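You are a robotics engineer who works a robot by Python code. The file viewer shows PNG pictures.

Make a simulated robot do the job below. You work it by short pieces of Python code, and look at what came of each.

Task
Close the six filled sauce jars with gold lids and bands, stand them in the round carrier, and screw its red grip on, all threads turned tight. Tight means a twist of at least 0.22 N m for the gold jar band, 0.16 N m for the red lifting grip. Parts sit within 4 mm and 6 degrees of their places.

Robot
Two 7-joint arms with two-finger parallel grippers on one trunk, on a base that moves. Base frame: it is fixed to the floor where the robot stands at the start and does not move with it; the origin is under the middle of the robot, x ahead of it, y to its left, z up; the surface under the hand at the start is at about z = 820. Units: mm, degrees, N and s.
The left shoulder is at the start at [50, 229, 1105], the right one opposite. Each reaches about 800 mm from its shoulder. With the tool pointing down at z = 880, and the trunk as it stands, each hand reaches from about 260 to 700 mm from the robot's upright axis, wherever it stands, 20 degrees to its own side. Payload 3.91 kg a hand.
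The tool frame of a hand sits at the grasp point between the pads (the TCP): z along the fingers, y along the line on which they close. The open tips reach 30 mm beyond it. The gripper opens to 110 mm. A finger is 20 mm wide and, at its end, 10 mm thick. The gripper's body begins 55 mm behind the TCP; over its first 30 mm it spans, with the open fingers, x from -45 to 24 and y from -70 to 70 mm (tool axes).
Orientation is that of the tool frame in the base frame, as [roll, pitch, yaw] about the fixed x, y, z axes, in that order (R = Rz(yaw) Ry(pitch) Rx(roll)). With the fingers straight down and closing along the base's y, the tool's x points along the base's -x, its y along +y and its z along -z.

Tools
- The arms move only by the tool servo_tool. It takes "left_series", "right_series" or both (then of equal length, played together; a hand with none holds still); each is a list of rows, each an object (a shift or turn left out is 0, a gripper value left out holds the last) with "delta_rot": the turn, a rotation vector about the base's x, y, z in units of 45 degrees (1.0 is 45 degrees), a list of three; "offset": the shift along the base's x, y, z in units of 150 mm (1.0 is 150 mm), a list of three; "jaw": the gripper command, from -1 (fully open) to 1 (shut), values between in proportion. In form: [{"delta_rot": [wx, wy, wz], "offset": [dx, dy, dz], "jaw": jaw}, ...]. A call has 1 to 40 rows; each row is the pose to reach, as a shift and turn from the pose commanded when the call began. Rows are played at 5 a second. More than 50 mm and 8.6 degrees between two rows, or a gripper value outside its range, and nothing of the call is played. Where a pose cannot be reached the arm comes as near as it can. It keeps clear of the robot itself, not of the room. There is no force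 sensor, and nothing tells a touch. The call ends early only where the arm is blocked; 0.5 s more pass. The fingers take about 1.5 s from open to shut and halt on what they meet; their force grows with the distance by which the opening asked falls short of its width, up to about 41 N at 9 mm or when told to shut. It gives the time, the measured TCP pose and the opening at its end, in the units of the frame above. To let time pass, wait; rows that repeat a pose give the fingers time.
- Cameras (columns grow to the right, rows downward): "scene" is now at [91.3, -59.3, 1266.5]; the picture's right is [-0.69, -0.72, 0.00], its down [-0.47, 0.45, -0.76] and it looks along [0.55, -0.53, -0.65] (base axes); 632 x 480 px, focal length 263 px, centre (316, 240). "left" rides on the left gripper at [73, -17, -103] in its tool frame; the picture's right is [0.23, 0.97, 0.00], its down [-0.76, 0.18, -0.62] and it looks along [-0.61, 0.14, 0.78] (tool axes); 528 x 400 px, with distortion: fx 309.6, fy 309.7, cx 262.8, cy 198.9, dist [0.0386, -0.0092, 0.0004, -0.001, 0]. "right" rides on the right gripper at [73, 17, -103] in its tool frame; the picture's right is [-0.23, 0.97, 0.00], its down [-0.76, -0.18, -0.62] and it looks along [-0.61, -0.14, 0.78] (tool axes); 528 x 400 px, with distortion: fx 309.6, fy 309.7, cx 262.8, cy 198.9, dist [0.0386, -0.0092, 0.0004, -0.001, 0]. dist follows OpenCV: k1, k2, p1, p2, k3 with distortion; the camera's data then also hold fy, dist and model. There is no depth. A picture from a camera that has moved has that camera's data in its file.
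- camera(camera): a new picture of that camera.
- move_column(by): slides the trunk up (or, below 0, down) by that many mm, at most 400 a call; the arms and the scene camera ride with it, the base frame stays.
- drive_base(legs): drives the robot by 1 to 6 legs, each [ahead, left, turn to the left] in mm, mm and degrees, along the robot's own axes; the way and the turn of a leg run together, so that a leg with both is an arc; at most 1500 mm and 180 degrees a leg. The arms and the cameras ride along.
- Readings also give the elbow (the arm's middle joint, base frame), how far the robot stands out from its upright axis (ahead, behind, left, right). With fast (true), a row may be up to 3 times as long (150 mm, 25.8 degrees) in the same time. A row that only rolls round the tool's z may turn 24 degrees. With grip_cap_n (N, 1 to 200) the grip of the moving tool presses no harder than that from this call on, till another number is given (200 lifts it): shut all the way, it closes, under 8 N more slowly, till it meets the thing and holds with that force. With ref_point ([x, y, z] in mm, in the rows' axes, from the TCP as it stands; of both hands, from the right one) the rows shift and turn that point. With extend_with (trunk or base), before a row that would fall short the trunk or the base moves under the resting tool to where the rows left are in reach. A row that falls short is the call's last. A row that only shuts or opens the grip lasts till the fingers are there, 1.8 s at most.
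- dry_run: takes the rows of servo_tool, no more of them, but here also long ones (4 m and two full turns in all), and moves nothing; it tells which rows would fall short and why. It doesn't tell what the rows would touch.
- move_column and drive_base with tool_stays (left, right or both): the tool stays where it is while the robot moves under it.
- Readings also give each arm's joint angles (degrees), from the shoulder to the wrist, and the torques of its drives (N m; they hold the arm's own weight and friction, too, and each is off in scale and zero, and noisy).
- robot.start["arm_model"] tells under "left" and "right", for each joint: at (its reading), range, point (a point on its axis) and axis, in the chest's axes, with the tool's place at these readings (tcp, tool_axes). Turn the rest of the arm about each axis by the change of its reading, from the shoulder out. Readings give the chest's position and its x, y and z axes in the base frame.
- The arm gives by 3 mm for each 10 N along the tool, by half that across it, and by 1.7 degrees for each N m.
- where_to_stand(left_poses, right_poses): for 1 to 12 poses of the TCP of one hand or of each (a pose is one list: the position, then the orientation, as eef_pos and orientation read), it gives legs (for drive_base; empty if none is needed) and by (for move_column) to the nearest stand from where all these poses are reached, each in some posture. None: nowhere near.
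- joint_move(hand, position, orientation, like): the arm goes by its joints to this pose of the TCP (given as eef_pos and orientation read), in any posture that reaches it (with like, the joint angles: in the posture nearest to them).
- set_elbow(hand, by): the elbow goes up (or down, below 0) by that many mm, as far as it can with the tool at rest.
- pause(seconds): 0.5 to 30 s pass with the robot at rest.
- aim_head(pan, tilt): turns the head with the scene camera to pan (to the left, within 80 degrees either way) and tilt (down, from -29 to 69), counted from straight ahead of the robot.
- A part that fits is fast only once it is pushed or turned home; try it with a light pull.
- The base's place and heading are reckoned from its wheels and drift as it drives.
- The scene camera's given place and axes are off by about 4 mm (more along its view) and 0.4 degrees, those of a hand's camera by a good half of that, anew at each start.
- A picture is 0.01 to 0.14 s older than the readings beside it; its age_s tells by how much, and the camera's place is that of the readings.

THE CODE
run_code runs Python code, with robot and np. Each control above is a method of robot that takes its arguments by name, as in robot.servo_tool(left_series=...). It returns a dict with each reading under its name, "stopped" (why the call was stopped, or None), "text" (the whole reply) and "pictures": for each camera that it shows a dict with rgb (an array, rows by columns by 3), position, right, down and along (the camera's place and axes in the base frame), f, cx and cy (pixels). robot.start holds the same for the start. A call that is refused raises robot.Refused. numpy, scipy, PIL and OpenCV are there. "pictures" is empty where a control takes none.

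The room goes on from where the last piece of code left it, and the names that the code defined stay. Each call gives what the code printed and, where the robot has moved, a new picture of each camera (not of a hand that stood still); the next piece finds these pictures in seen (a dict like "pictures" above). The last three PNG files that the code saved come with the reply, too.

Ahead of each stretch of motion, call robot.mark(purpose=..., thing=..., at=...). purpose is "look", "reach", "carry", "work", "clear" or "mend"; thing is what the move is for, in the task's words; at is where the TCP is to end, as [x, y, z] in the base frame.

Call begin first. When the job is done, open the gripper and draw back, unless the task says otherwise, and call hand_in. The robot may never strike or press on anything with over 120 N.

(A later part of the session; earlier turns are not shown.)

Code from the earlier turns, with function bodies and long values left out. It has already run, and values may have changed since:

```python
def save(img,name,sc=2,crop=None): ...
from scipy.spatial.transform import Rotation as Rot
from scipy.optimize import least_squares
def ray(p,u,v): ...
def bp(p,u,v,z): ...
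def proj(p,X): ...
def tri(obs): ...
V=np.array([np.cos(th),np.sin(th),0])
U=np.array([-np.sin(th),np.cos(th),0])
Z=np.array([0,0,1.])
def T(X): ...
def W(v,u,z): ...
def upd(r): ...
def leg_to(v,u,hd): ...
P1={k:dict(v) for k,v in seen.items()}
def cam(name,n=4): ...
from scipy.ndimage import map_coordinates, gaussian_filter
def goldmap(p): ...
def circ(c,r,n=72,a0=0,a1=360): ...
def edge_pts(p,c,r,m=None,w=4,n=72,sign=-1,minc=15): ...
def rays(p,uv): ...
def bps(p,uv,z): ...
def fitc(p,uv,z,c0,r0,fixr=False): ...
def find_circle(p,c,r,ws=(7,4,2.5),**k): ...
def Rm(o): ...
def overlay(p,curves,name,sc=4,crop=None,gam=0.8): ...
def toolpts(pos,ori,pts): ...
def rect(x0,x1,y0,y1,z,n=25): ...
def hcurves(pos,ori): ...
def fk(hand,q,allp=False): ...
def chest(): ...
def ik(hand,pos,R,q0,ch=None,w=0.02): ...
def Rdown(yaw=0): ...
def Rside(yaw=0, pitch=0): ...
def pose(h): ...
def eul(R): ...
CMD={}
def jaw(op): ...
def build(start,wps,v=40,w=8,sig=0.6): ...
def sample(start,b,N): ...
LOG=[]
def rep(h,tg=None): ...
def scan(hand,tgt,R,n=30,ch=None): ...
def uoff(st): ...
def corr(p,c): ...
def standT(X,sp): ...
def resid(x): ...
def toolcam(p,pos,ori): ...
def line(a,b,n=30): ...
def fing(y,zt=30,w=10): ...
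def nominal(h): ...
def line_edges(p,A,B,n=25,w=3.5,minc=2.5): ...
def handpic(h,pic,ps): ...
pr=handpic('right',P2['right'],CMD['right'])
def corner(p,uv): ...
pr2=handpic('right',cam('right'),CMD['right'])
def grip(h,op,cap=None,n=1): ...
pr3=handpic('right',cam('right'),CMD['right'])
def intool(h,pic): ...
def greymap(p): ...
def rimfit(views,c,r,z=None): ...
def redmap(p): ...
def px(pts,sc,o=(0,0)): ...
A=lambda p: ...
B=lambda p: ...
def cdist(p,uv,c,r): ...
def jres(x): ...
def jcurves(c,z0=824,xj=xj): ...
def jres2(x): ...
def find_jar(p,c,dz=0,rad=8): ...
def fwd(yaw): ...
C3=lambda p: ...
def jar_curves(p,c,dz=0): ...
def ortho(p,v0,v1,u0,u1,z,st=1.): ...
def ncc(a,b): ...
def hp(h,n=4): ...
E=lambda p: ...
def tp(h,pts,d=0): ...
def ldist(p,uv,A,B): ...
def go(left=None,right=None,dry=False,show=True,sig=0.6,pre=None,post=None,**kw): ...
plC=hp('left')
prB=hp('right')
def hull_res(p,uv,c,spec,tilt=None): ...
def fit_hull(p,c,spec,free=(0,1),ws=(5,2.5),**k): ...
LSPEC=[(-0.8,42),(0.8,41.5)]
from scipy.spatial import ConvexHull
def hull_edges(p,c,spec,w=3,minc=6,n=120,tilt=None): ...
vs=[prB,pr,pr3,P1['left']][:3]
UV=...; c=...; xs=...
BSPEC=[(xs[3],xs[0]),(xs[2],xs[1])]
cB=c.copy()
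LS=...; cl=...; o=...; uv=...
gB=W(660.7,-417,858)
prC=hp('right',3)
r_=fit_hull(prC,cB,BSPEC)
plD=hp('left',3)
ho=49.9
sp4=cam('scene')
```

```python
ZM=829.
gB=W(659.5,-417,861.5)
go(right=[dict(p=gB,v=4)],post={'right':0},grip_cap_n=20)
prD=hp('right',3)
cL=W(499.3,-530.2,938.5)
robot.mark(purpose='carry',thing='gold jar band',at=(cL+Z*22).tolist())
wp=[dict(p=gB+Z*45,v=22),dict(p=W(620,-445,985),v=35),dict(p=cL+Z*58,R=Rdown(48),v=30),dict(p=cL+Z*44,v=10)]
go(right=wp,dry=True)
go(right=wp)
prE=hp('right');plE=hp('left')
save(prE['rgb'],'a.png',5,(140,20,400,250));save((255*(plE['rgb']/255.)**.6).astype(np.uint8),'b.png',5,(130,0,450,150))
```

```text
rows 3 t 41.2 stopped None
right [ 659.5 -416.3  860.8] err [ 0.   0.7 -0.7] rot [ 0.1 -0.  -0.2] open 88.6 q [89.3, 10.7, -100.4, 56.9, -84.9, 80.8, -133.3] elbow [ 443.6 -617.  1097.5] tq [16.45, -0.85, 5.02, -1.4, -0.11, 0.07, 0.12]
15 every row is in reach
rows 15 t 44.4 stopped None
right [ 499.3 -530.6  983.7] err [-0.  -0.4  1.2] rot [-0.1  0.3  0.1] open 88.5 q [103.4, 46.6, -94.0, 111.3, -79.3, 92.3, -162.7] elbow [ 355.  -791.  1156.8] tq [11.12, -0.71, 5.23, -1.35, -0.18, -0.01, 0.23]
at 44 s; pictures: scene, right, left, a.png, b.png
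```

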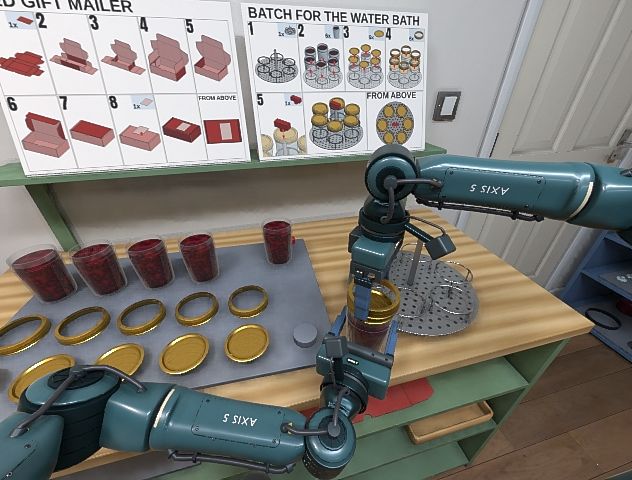

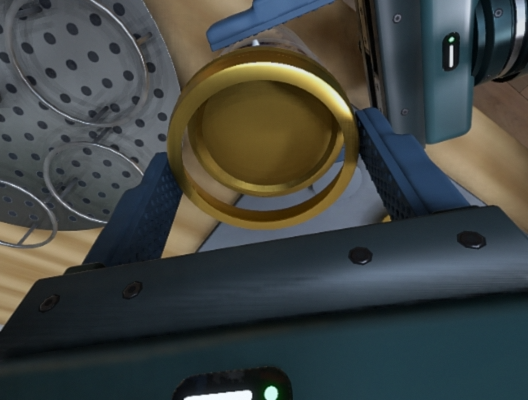

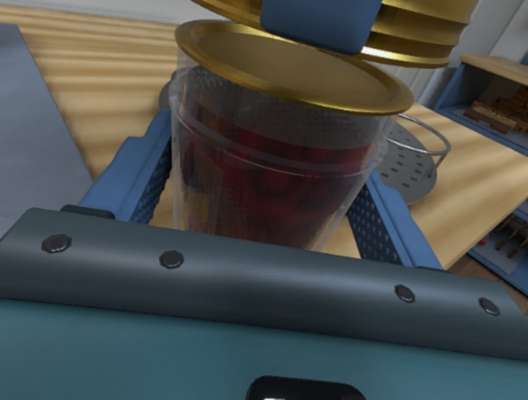

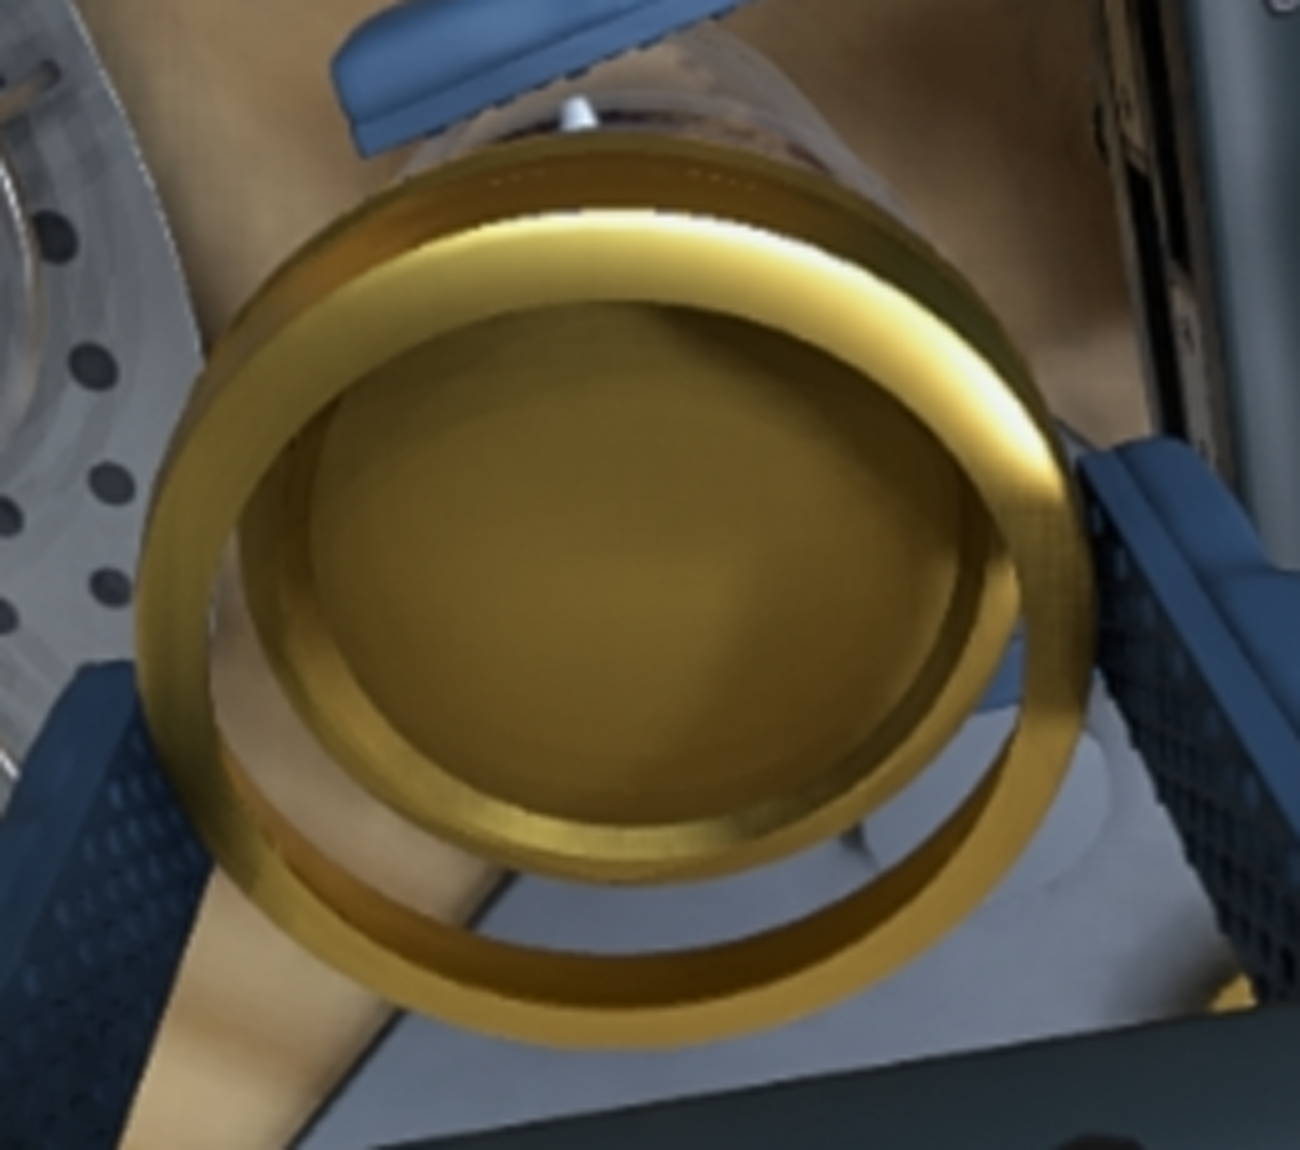

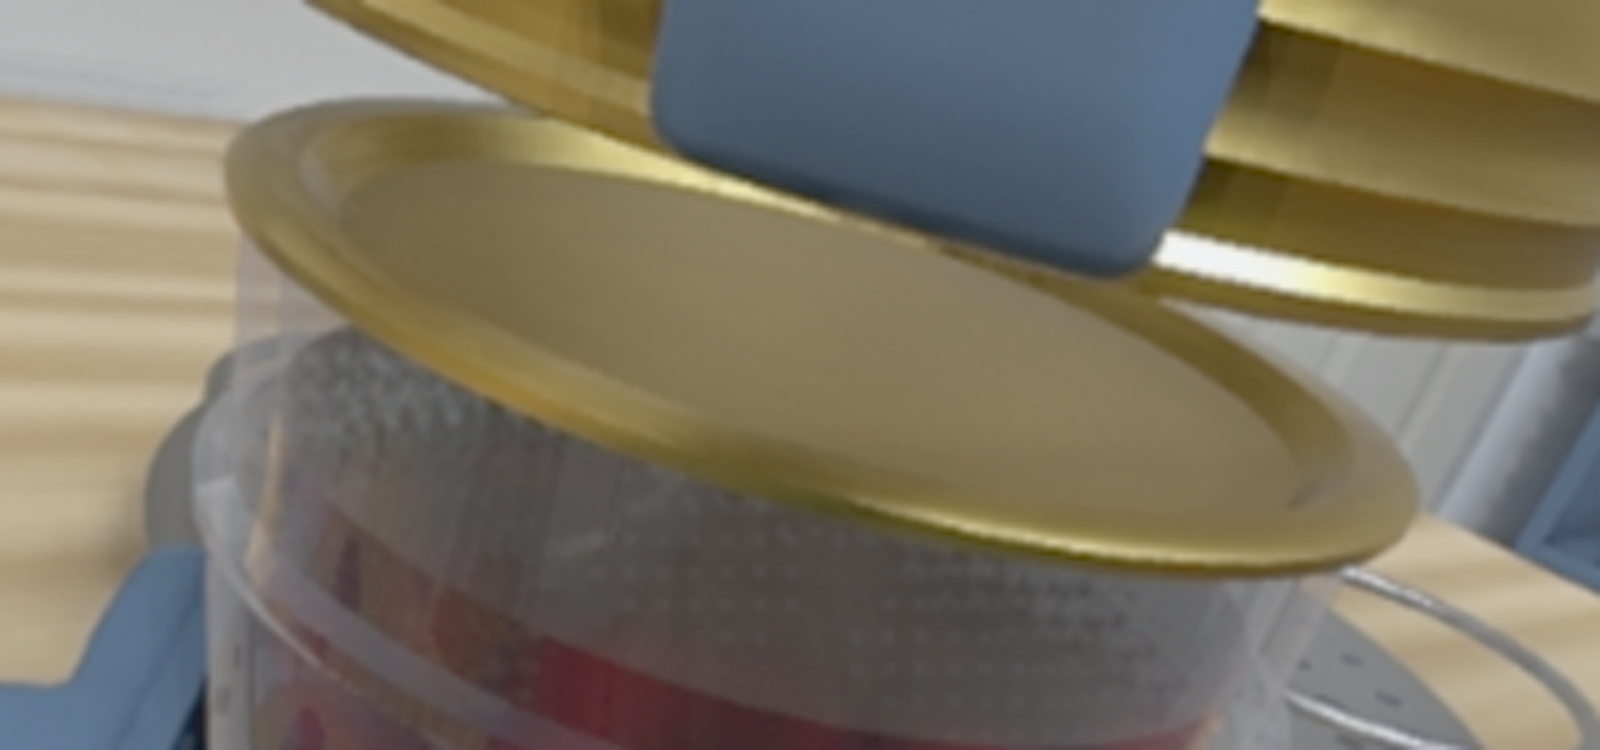

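```python
def cedges(p,c,r,w=3,n=120,a0=0,a1=360,minc=4,R=None):
    R=np.eye(3) if R is None else R
    q=proj(p,np.array(c)+circ([0,0,0],r,n,a0,a1)@R.T);tg=np.gradient(q,axis=0);nr=np.stack([tg[:,1],-tg[:,0]],1);nr/=np.linalg.norm(nr,axis=1)[:,None]
    im=p['rgb'].astype(float);ts=np.arange(-w,w+.01,.25);out=[]
    for a,b in zip(q,nr):
        pp=a+ts[:,None]*b
        if pp.min()<1 or pp[:,0].max()>im.shape[1]-2 or pp[:,1].max()>im.shape[0]-2: continue
        pr_=np.stack([gaussian_filter(map_coordinates(im[...,k],pp.T[::-1],order=1),2) for k in range(3)],1)
        g=np.linalg.norm(np.gradient(pr_,.25,axis=0),axis=1);i=g.argmax()
        if i<2 or i>len(ts)-3 or g[i]<minc: continue
        out.append(a+(ts[i]+.25*(g[i-1]-g[i+1])/(2*(g[i-1]-2*g[i]+g[i+1])))*b)
    return np.array(out).reshape(-1,2)
def cres(p,uv,c,r,R=None):
    R=np.eye(3) if R is None else R
    d=rays(p,uv);o_=np.array(p['position']);n=R[:,2];X=o_+d*(((np.array(c)-o_)@n)/(d@n))[:,None]
    return np.linalg.norm(X-c,axis=1)-r
def cfit(p,c,r,free='xy',ws=(4,2),a0=0,a1=360,minc=4,uv=None):
    x=np.r_[np.array(c,float),r,0,0];idx=['xyzrab'.index(k) for k in free]
    Rf=lambda x:Rot.from_rotvec(np.radians([x[4],x[5],0])).as_matrix()
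    for w in ws:
        e=cedges(p,x[:3],x[3],w=w,a0=a0,a1=a1,minc=minc,R=Rf(x)) if uv is None else uv
        def f(y):
            xx=x.copy();xx[idx]=y;return cres(p,e,xx[:3],xx[3],Rf(xx))
        o=least_squares(f,x[idx],loss='cauchy',f_scale=.25);x[idx]=o.x
    return x,float(np.median(np.abs(o.fun))),len(e)
np.set_printoptions(suppress=True,precision=2)
tE=intool('right',prE);tD=intool('right',prD)
for t in (tD,tE):
    print('inner',cfit(t,[0,0,17],36.2,'xyr'),cfit(t,[0,0,17],36.2,'xyzab'))
# band on the mat, two heights: gives z and r of its inner top edge
for z in(843,845,847): print(z,[ (T(cfit(p,W(659,-417,z),36.2,'xyr')[0][:3]),cfit(p,W(659,-417,z),36.2,'xyr')[0][3].round(2)) for p in (pr,prB,prD)])
print('lid',cfit(tE,[0,0,44.5],41.9,'xyz',a0=95,a1=265),cfit(tE,[0,0,44.5],41.9,'xy',a0=95,a1=265))
t2=intool('right',pr2);print('lid ref',cfit(t2,[0,0,26],41.9,'xyr',a0=95,a1=265),cfit(t2,[0,0,28.5],35,'xyr',a0=95,a1=265),cfit(t2,[0,0,26],41.9,'xyr'))
xl=cfit(tE,[0,0,44.5],41.9,'xyz',a0=95,a1=265)[0];xb=cfit(tE,[0,0,17],36.2,'xyr')[0]
overlay(tE,[circ(xl[:3],xl[3],120),circ(xb[:3],xb[3],120),circ(xb[:3]+[0,0,14.5],45,120)],'a.png',5,(140,20,400,250))
```

```text
inner (array([ 0.82, -0.23, 17.  , 36.55,  0.  ,  0.  ]), 0.12093980775980384, 120) (array([ 1.7 , -0.03, 15.31, 36.2 , -0.21,  0.8 ]), 0.044396635953983576, 120)
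inner (array([ 0.47, -0.37, 17.  , 36.8 ,  0.  ,  0.  ]), 0.05554835550446313, 120) (array([ 1.69, -0.07, 14.93, 36.2 ,  0.07,  0.12]), 0.05218129488103784, 120)
843 [(array([ 661. , -417.3,  843. ]), np.float64(36.86)), (array([ 659.7, -416.8,  843. ]), np.float64(36.98)), (array([ 659.6, -417.4,  843. ]), np.float64(37.0))]
845 [(array([ 659.2, -417.2,  845. ]), np.float64(36.53)), (array([ 658.9, -416.6,  845. ]), np.float64(36.6)), (array([ 658.4, -417.2,  845. ]), np.float64(36.39))]
847 [(array([ 657.5, -417. ,  847. ]), np.float64(36.21)), (array([ 658.1, -416.4,  847. ]), np.float64(36.21)), (array([ 657.2, -416.9,  847. ]), np.float64(35.79))]
lid (array([-1.65,  1.19, 47.02, 41.9 ,  0.  ,  0.  ]), 0.06849428162809801, 117) (array([ 0.43,  1.61, 44.5 , 41.9 ,  0.  ,  0.  ]), 0.11932259772866871, 117)
lid ref (array([-0.  ,  0.44, 26.  , 41.98,  0.  ,  0.  ]), 0.052610477979797565, 120) (array([-0.34,  0.46, 28.5 , 34.7 ,  0.  ,  0.  ]), 0.03600914860096083, 120) (array([-0.06,  0.5 , 26.  , 41.94,  0.  ,  0.  ]), 0.07589294053529727, 120)
at 44 s; pictures: a.png
```

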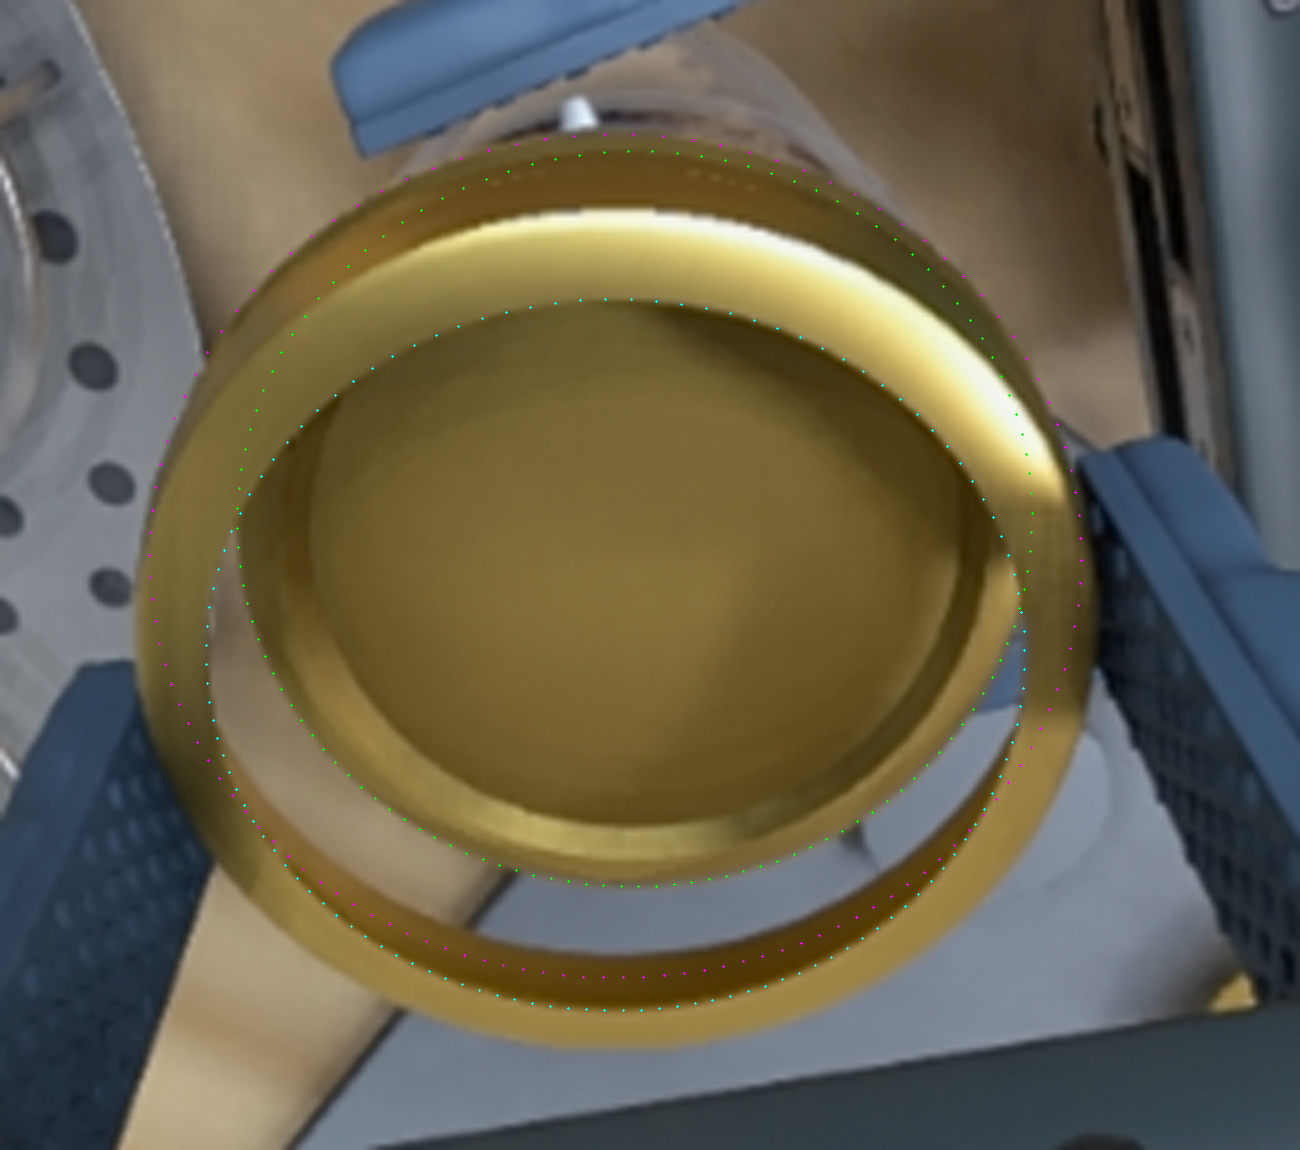

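```python
robot.mark(purpose='work',thing='gold jar band',at=W(498,-529,958).tolist())
go(right=[dict(p=W(498.0,-529.0,974.5),v=5)])
prE=hp('right');plE=hp('left');tE=intool('right',prE)
print('band',cfit(tE,[0,0,17],36.75,'xyz'))
print('lid',cfit(tE,[0,0,36],41.9,'xyz',a0=120,a1=240),cfit(tE,[0,0,38.5],34.7,'xyz',a0=70,a1=290))
bc=tp('right',[[.55,-.35,31.5]])[0]
overlay(plE,[circ(bc,45.1,120),circ(np.r_[bc[:2],938.3],41.9,120)],'b.png',5,(140,0,460,150),.6)
save(prE['rgb'],'a.png',5,(140,20,400,250))
```

```text
rows 4 t 45.5 stopped None
right [ 498.  -529.7  975.7] err [-0.  -0.7  1.2] rot [-0.1  0.2 -0.1] open 88.5 q [102.5, 46.8, -94.4, 111.9, -80.2, 91.4, -162.3] elbow [ 354.6 -794.2 1154. ] tq [11.23, -1.04, 5.39, -1.31, -0.22, 0.02, 0.25]
band (array([ 0.51, -0.3 , 17.  , 36.75,  0.  ,  0.  ]), 0.046837835216475554, 120)
lid (array([ 3.93,  2.21, 30.55, 41.9 ,  0.  ,  0.  ]), 0.19646858154799318, 120) (array([-2.33,  0.17, 40.56, 34.7 ,  0.  ,  0.  ]), 0.07262735427930167, 112)
at 45 s; pictures: scene, right, left, b.png, a.png
```

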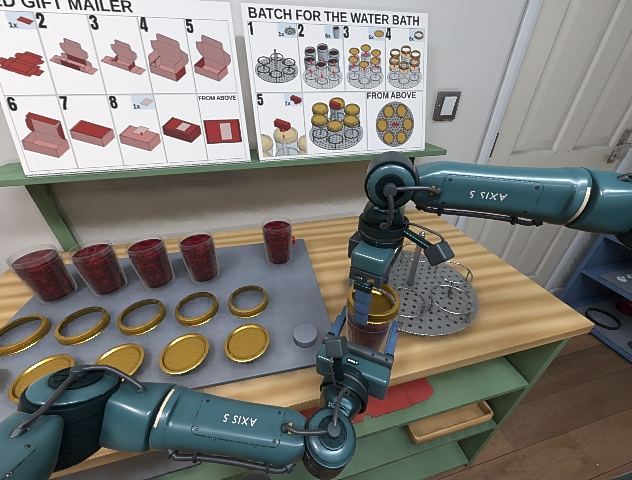

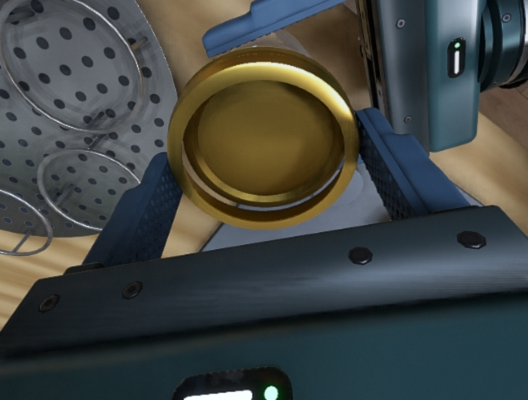

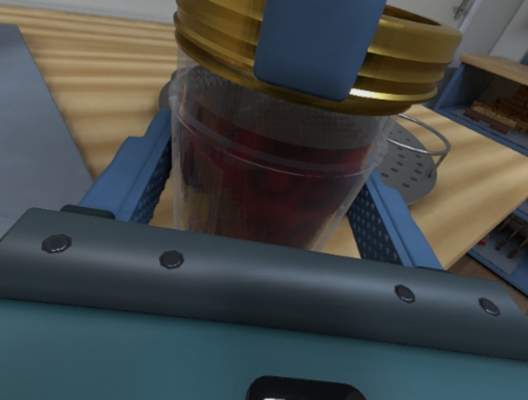

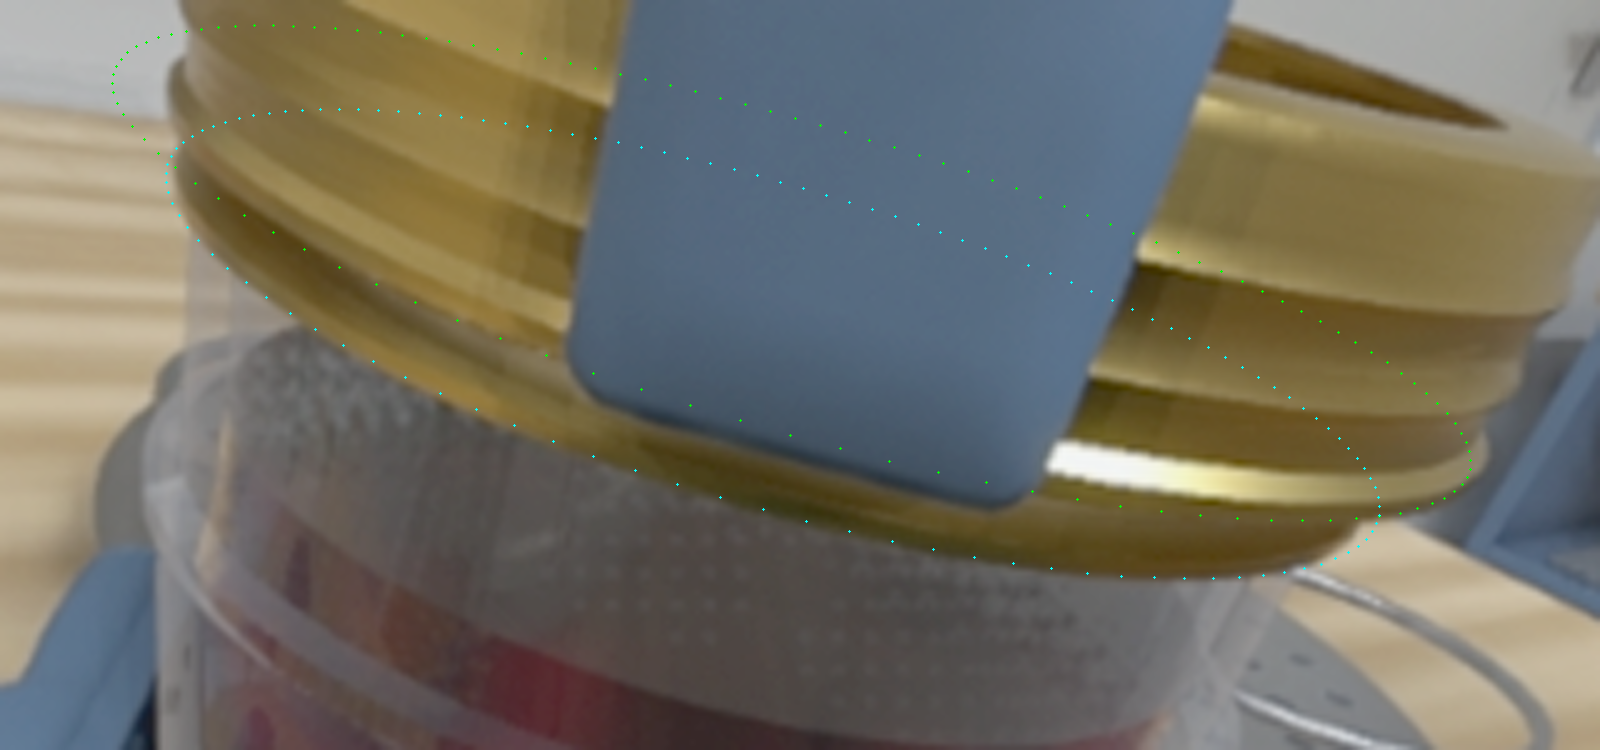

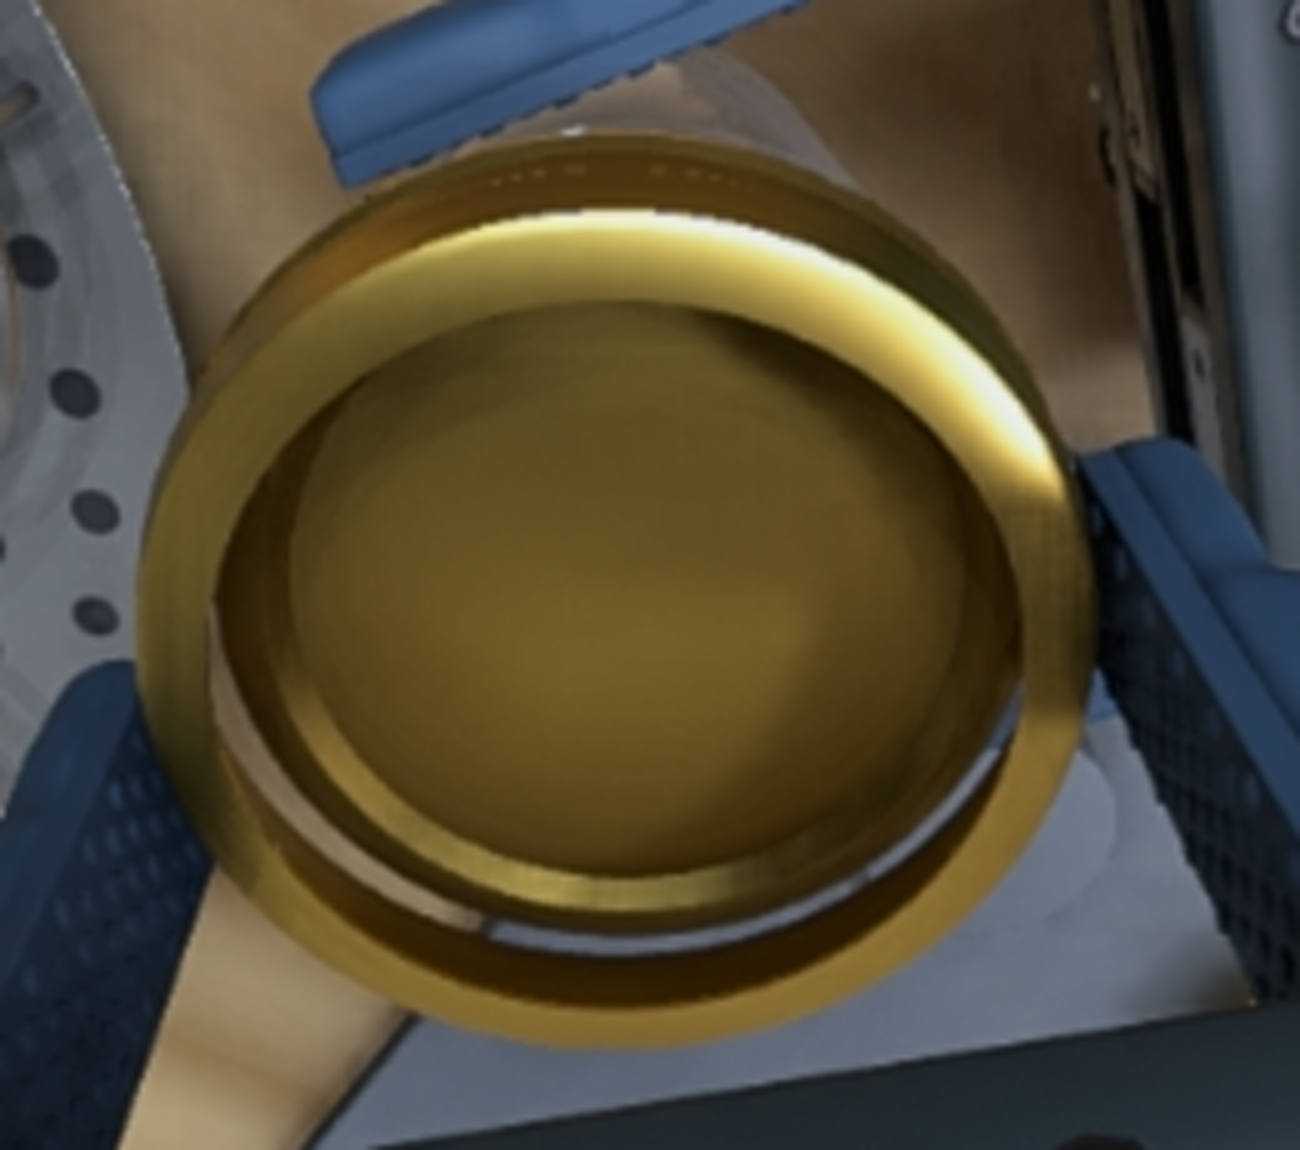

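```python
F5=lambda p:px(p,5,(140,0))
ho=44.25
overlay(plE,[tp('right',fing(ho+10,30,8)),tp('right',fing(ho,30,9.6)),tp('right',fing(ho+5,30,10))],'a.png',5,(140,0,460,150),.6)
# band bead: left/right extremes and near lower edge
uv=F5([(168,92),(1490,452),(1440,505),(1380,517),(1300,520),(1200,513),(1100,498),(530,352),(400,290),(300,232),(220,172)])
print(cfit(plE,bc,44.5,'xyzr',ws=(1,),uv=uv)[0][3],T(cfit(plE,bc,44.5,'xyz',ws=(1,),uv=uv)[0][:3]),T(bc))
for e in (F5([(168,92),(1490,452)]),F5([(175,165),(1370,492)])):
    d=rays(plE,e);a=np.degrees(np.arctan2(d@U,d@V));print(a,a.mean(),np.diff(a)/2)
o_=plE['position'];print(T(o_),np.degrees(np.arctan2((bc-o_)@U,(bc-o_)@V)),np.linalg.norm((bc-o_)[:2]))
for e in (F5([(630,0),(572,340)]),F5([(1232,0),(1048,450)])):
    d=rays(plE,e);print(np.degrees(np.arctan2(d@U,d@V)))
for pt in ([-10,ho+7,25],[10,ho+7,25],[-10,ho+1,25],[10,ho+1,25]):
    X=tp('right',[pt])[0]-o_;print(pt,np.degrees(np.arctan2(X@U,X@V)),np.linalg.norm(X[:2]))
print(prE['given'],plE['given'])
```

```text
7.085385705551547e-05 [ 496.4 -530.   943.4] [ 497.9 -529.6  943. ]
[-23.36 -67.09] -45.22656752633695 [-21.87]
[-23.65 -64.53] -44.094877458733585 [-20.44]
[ 413.8 -447.7  964.5] -44.2861399794695 117.4131544396906
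[-36.99 -37.3 ]
[-54.39 -54.39]
[-10, 51.25, 25] -36.899089810549945 65.98100992955032
[10, 51.25, 25] -54.13711710816868 67.22230650249827
[-10, 45.25, 25] -37.32384879843477 71.95922524765298
[10, 45.25, 25] -53.1482826975362 73.09907604364683
(array([-0.8,  0.5, -0.6]), array([-0.1 ,  0.24, -0.05])) (array([ 0.5, -0.7,  0.3]), array([-0.06, -0.09,  0.09]))
at 45 s; pictures: a.png
```

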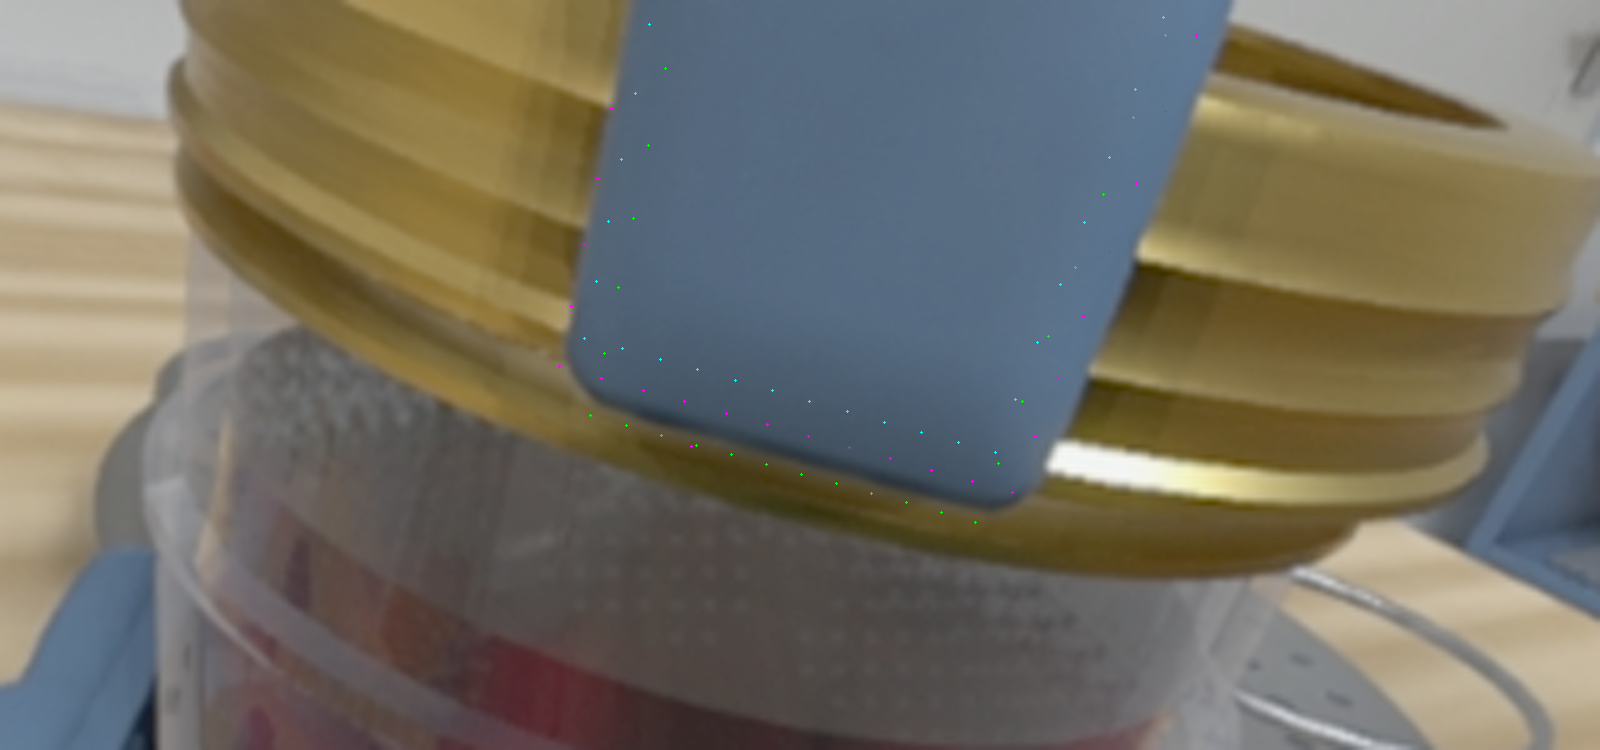

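```python
RL,RP,RB=41.2,34.1,36.13
AX=tp('right',[[-.6,.3,0]])[0];bt=np.array([1.9,-.1,0])
def onaxis(z,yaw): return np.r_[AX[:2],z]-Rdown(yaw)@bt
go(right=[dict(p=onaxis(973.5,48),v=3),dict(p=onaxis(960,48),v=4)])
def look_band(n=3,pic=True):
    a=hp('right',n);b=hp('left',n);t=intool('right',a)
    xb=cfit(t,[1.8,-.1,15],RB,'xyzab');print('band in hand',xb[0],round(xb[1],2))
    if pic:
        save(a['rgb'],'a.png',4,(140,20,400,250));save((255*(b['rgb']/255.)**.6).astype(np.uint8),'b.png',5,(140,0,460,200))
    return a,b,t
prF,plF,tF=look_band()
print(cfit(tF,[1.8,0,25],RP,'xyz',a0=100,a1=260))
```

```text
rows 7 t 47.0 stopped None
right [ 499.9 -527.1  961.1] err [ 0.5 -0.2  1.1] rot [-0.1  0.2 -0.1] open 88.5 q [101.0, 46.3, -95.0, 111.9, -81.7, 90.2, -162.0] elbow [ 358.6 -790.9 1147.1] tq [9.54, -1.18, 4.34, -1.2, -0.17, -0.13, 0.21]
band in hand [ 1.81 -0.   15.12 36.13 -0.01 -0.4 ] 0.04
(array([ 1.39, -0.36, 25.33, 34.1 ,  0.  ,  0.  ]), 0.05597358176503775, 120)
at 47 s; pictures: scene, right, left, a.png, b.png
```

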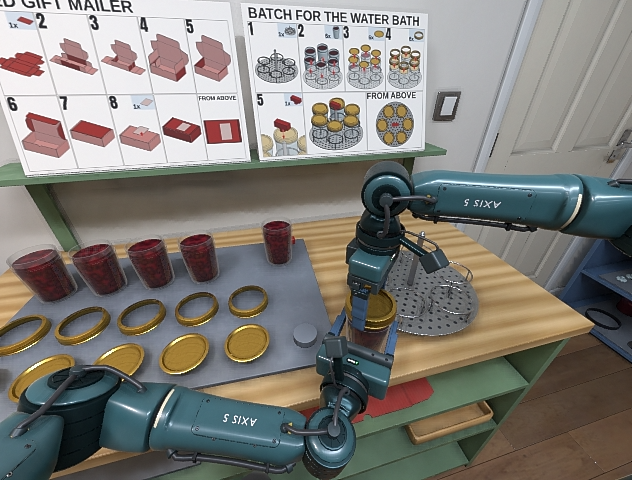

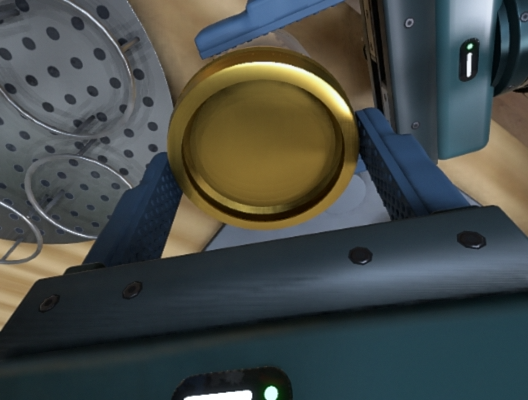

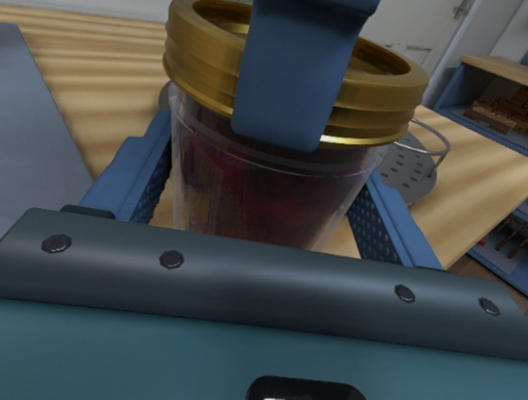

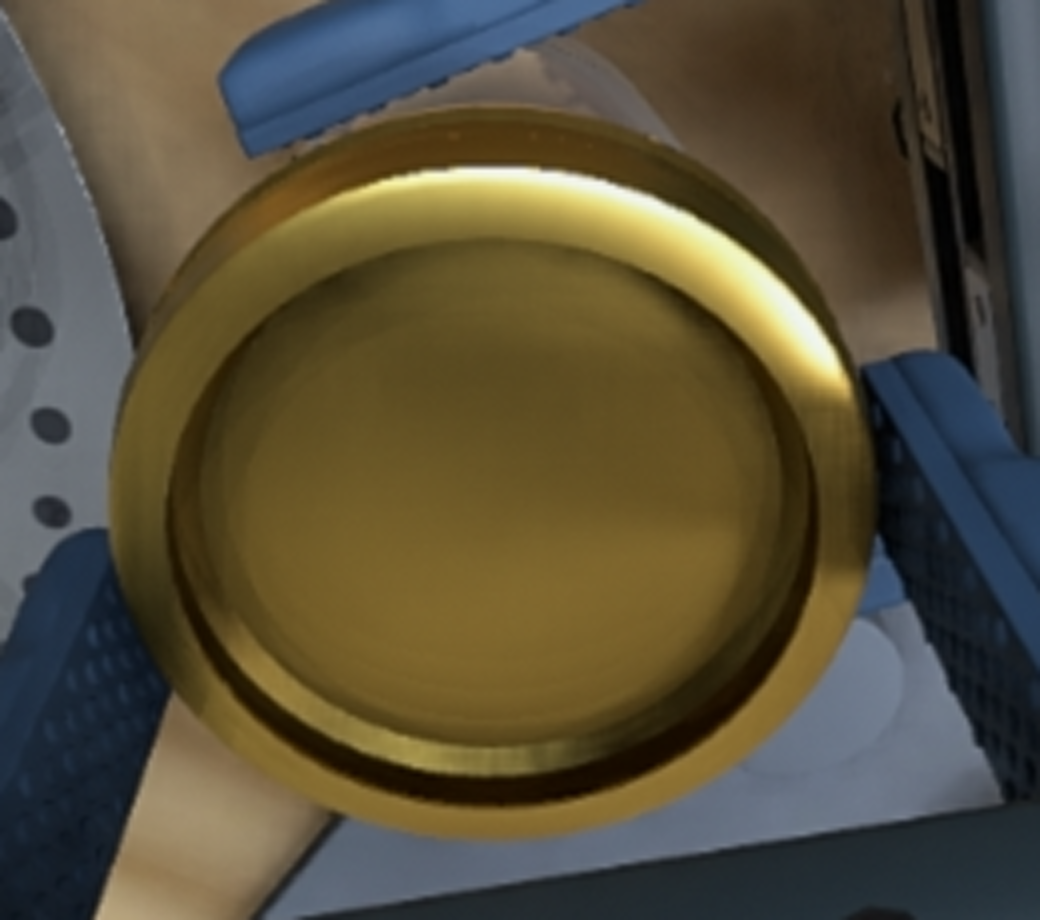

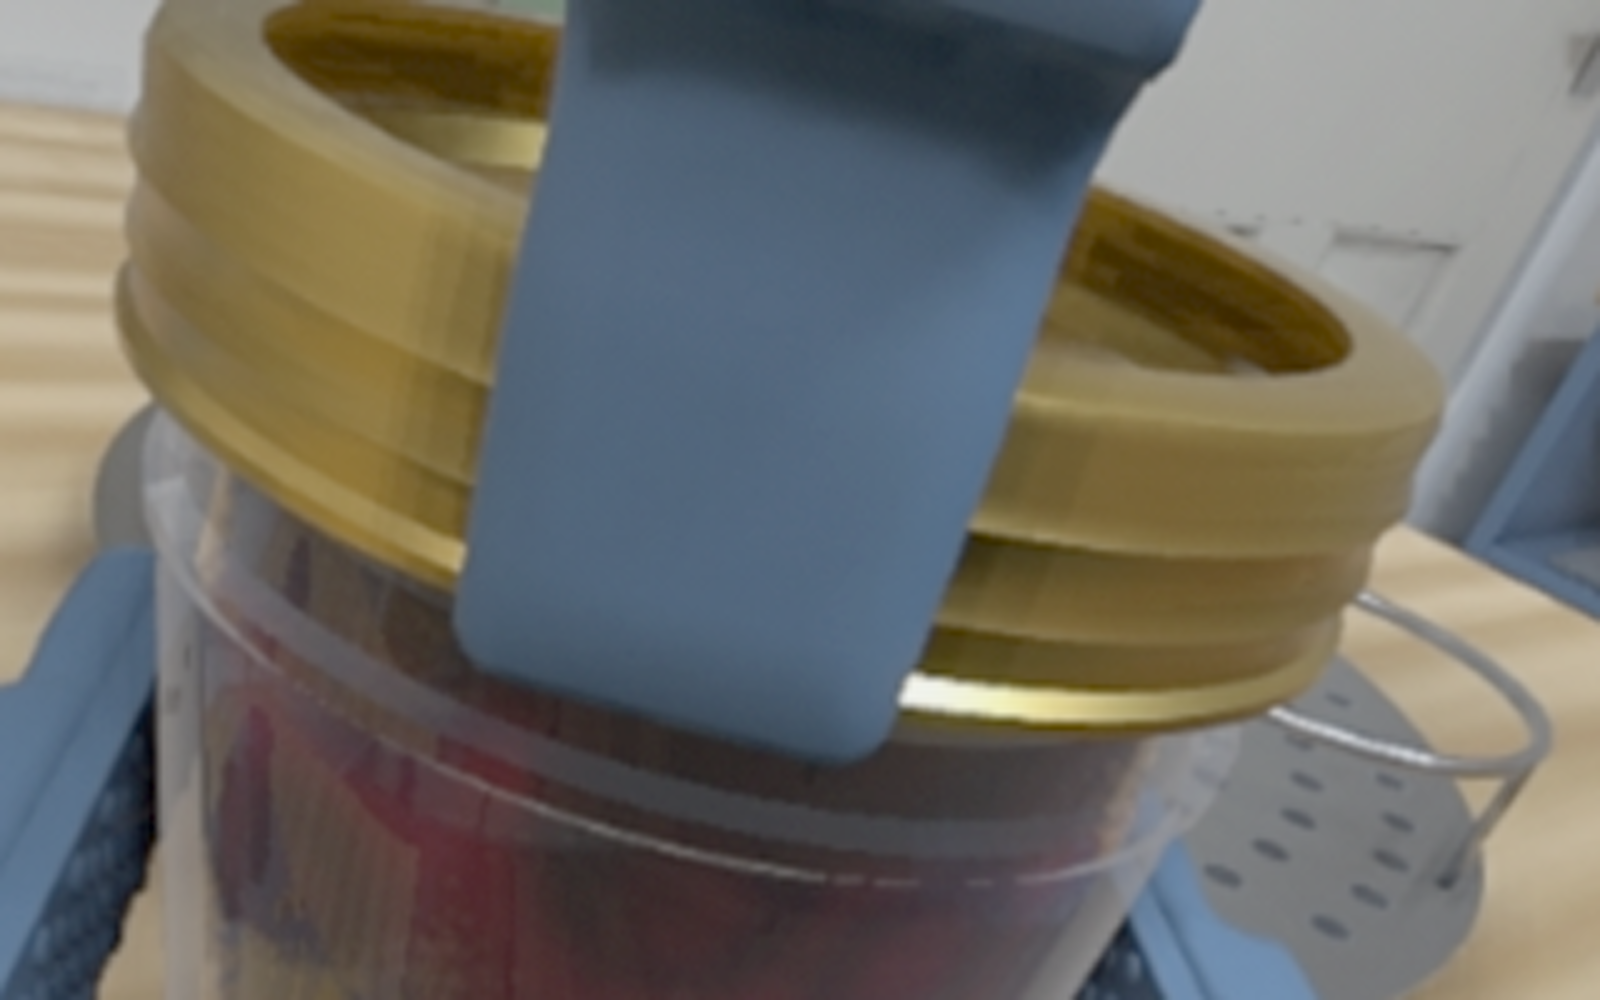

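```python
def twist(y0,y1,z0,z1,w=15,**kw):
    n=int(np.ceil(abs(y1-y0)/10))
    wp=[dict(p=onaxis(z0+(z1-z0)*k/n,y0+(y1-y0)*k/n),R=Rdown(y0+(y1-y0)*k/n),w=w) for k in range(1,n+1)]
    return go(right=wp,**kw)
twist(48,-132,960,957,dry=True)
try: twist(48,-132,960,957)
except robot.Refused as e: print('refused',e)
prF,plF,tF=look_band()
print(cfit(tF,[1.8,0,22],RP,'xyz',a0=100,a1=260));rep('left',CMD['left'])
```

```text
15 every row is in reach
rows 15 t 50.4 stopped None
right [ 496.5 -530.   959. ] err [-0.5 -0.2  2. ] rot [-0.1 -0.1  0. ] open 88.5 q [108.5, 46.5, -103.9, 112.9, -78.5, 84.9, 16.9] elbow [ 352.9 -793.  1171.3] tq [9.99, -1.58, 4.33, -1.2, -0.19, -0.31, 0.26]
band in hand [ 1.82 -0.02 15.01 36.13  0.13 -0.2 ] 0.05
(array([ 1.78,  0.15, 21.66, 34.1 ,  0.  ,  0.  ]), 0.04683318942423753, 120)
left [ 489.  -521.6  891.3] err [ 1.3 -0.2 -0.7] rot [-0.2  0.1 -0.1] open 79.9 q [61.2, 3.3, -106.1, 103.0, -35.7, -71.0, -80.3] elbow [ 398.2 -124.9  947.2] tq [11.04, -4.09, 6.67, 4.25, -1.63, -0.12, -0.02]
at 50 s; pictures: scene, right, a.png, b.png
```

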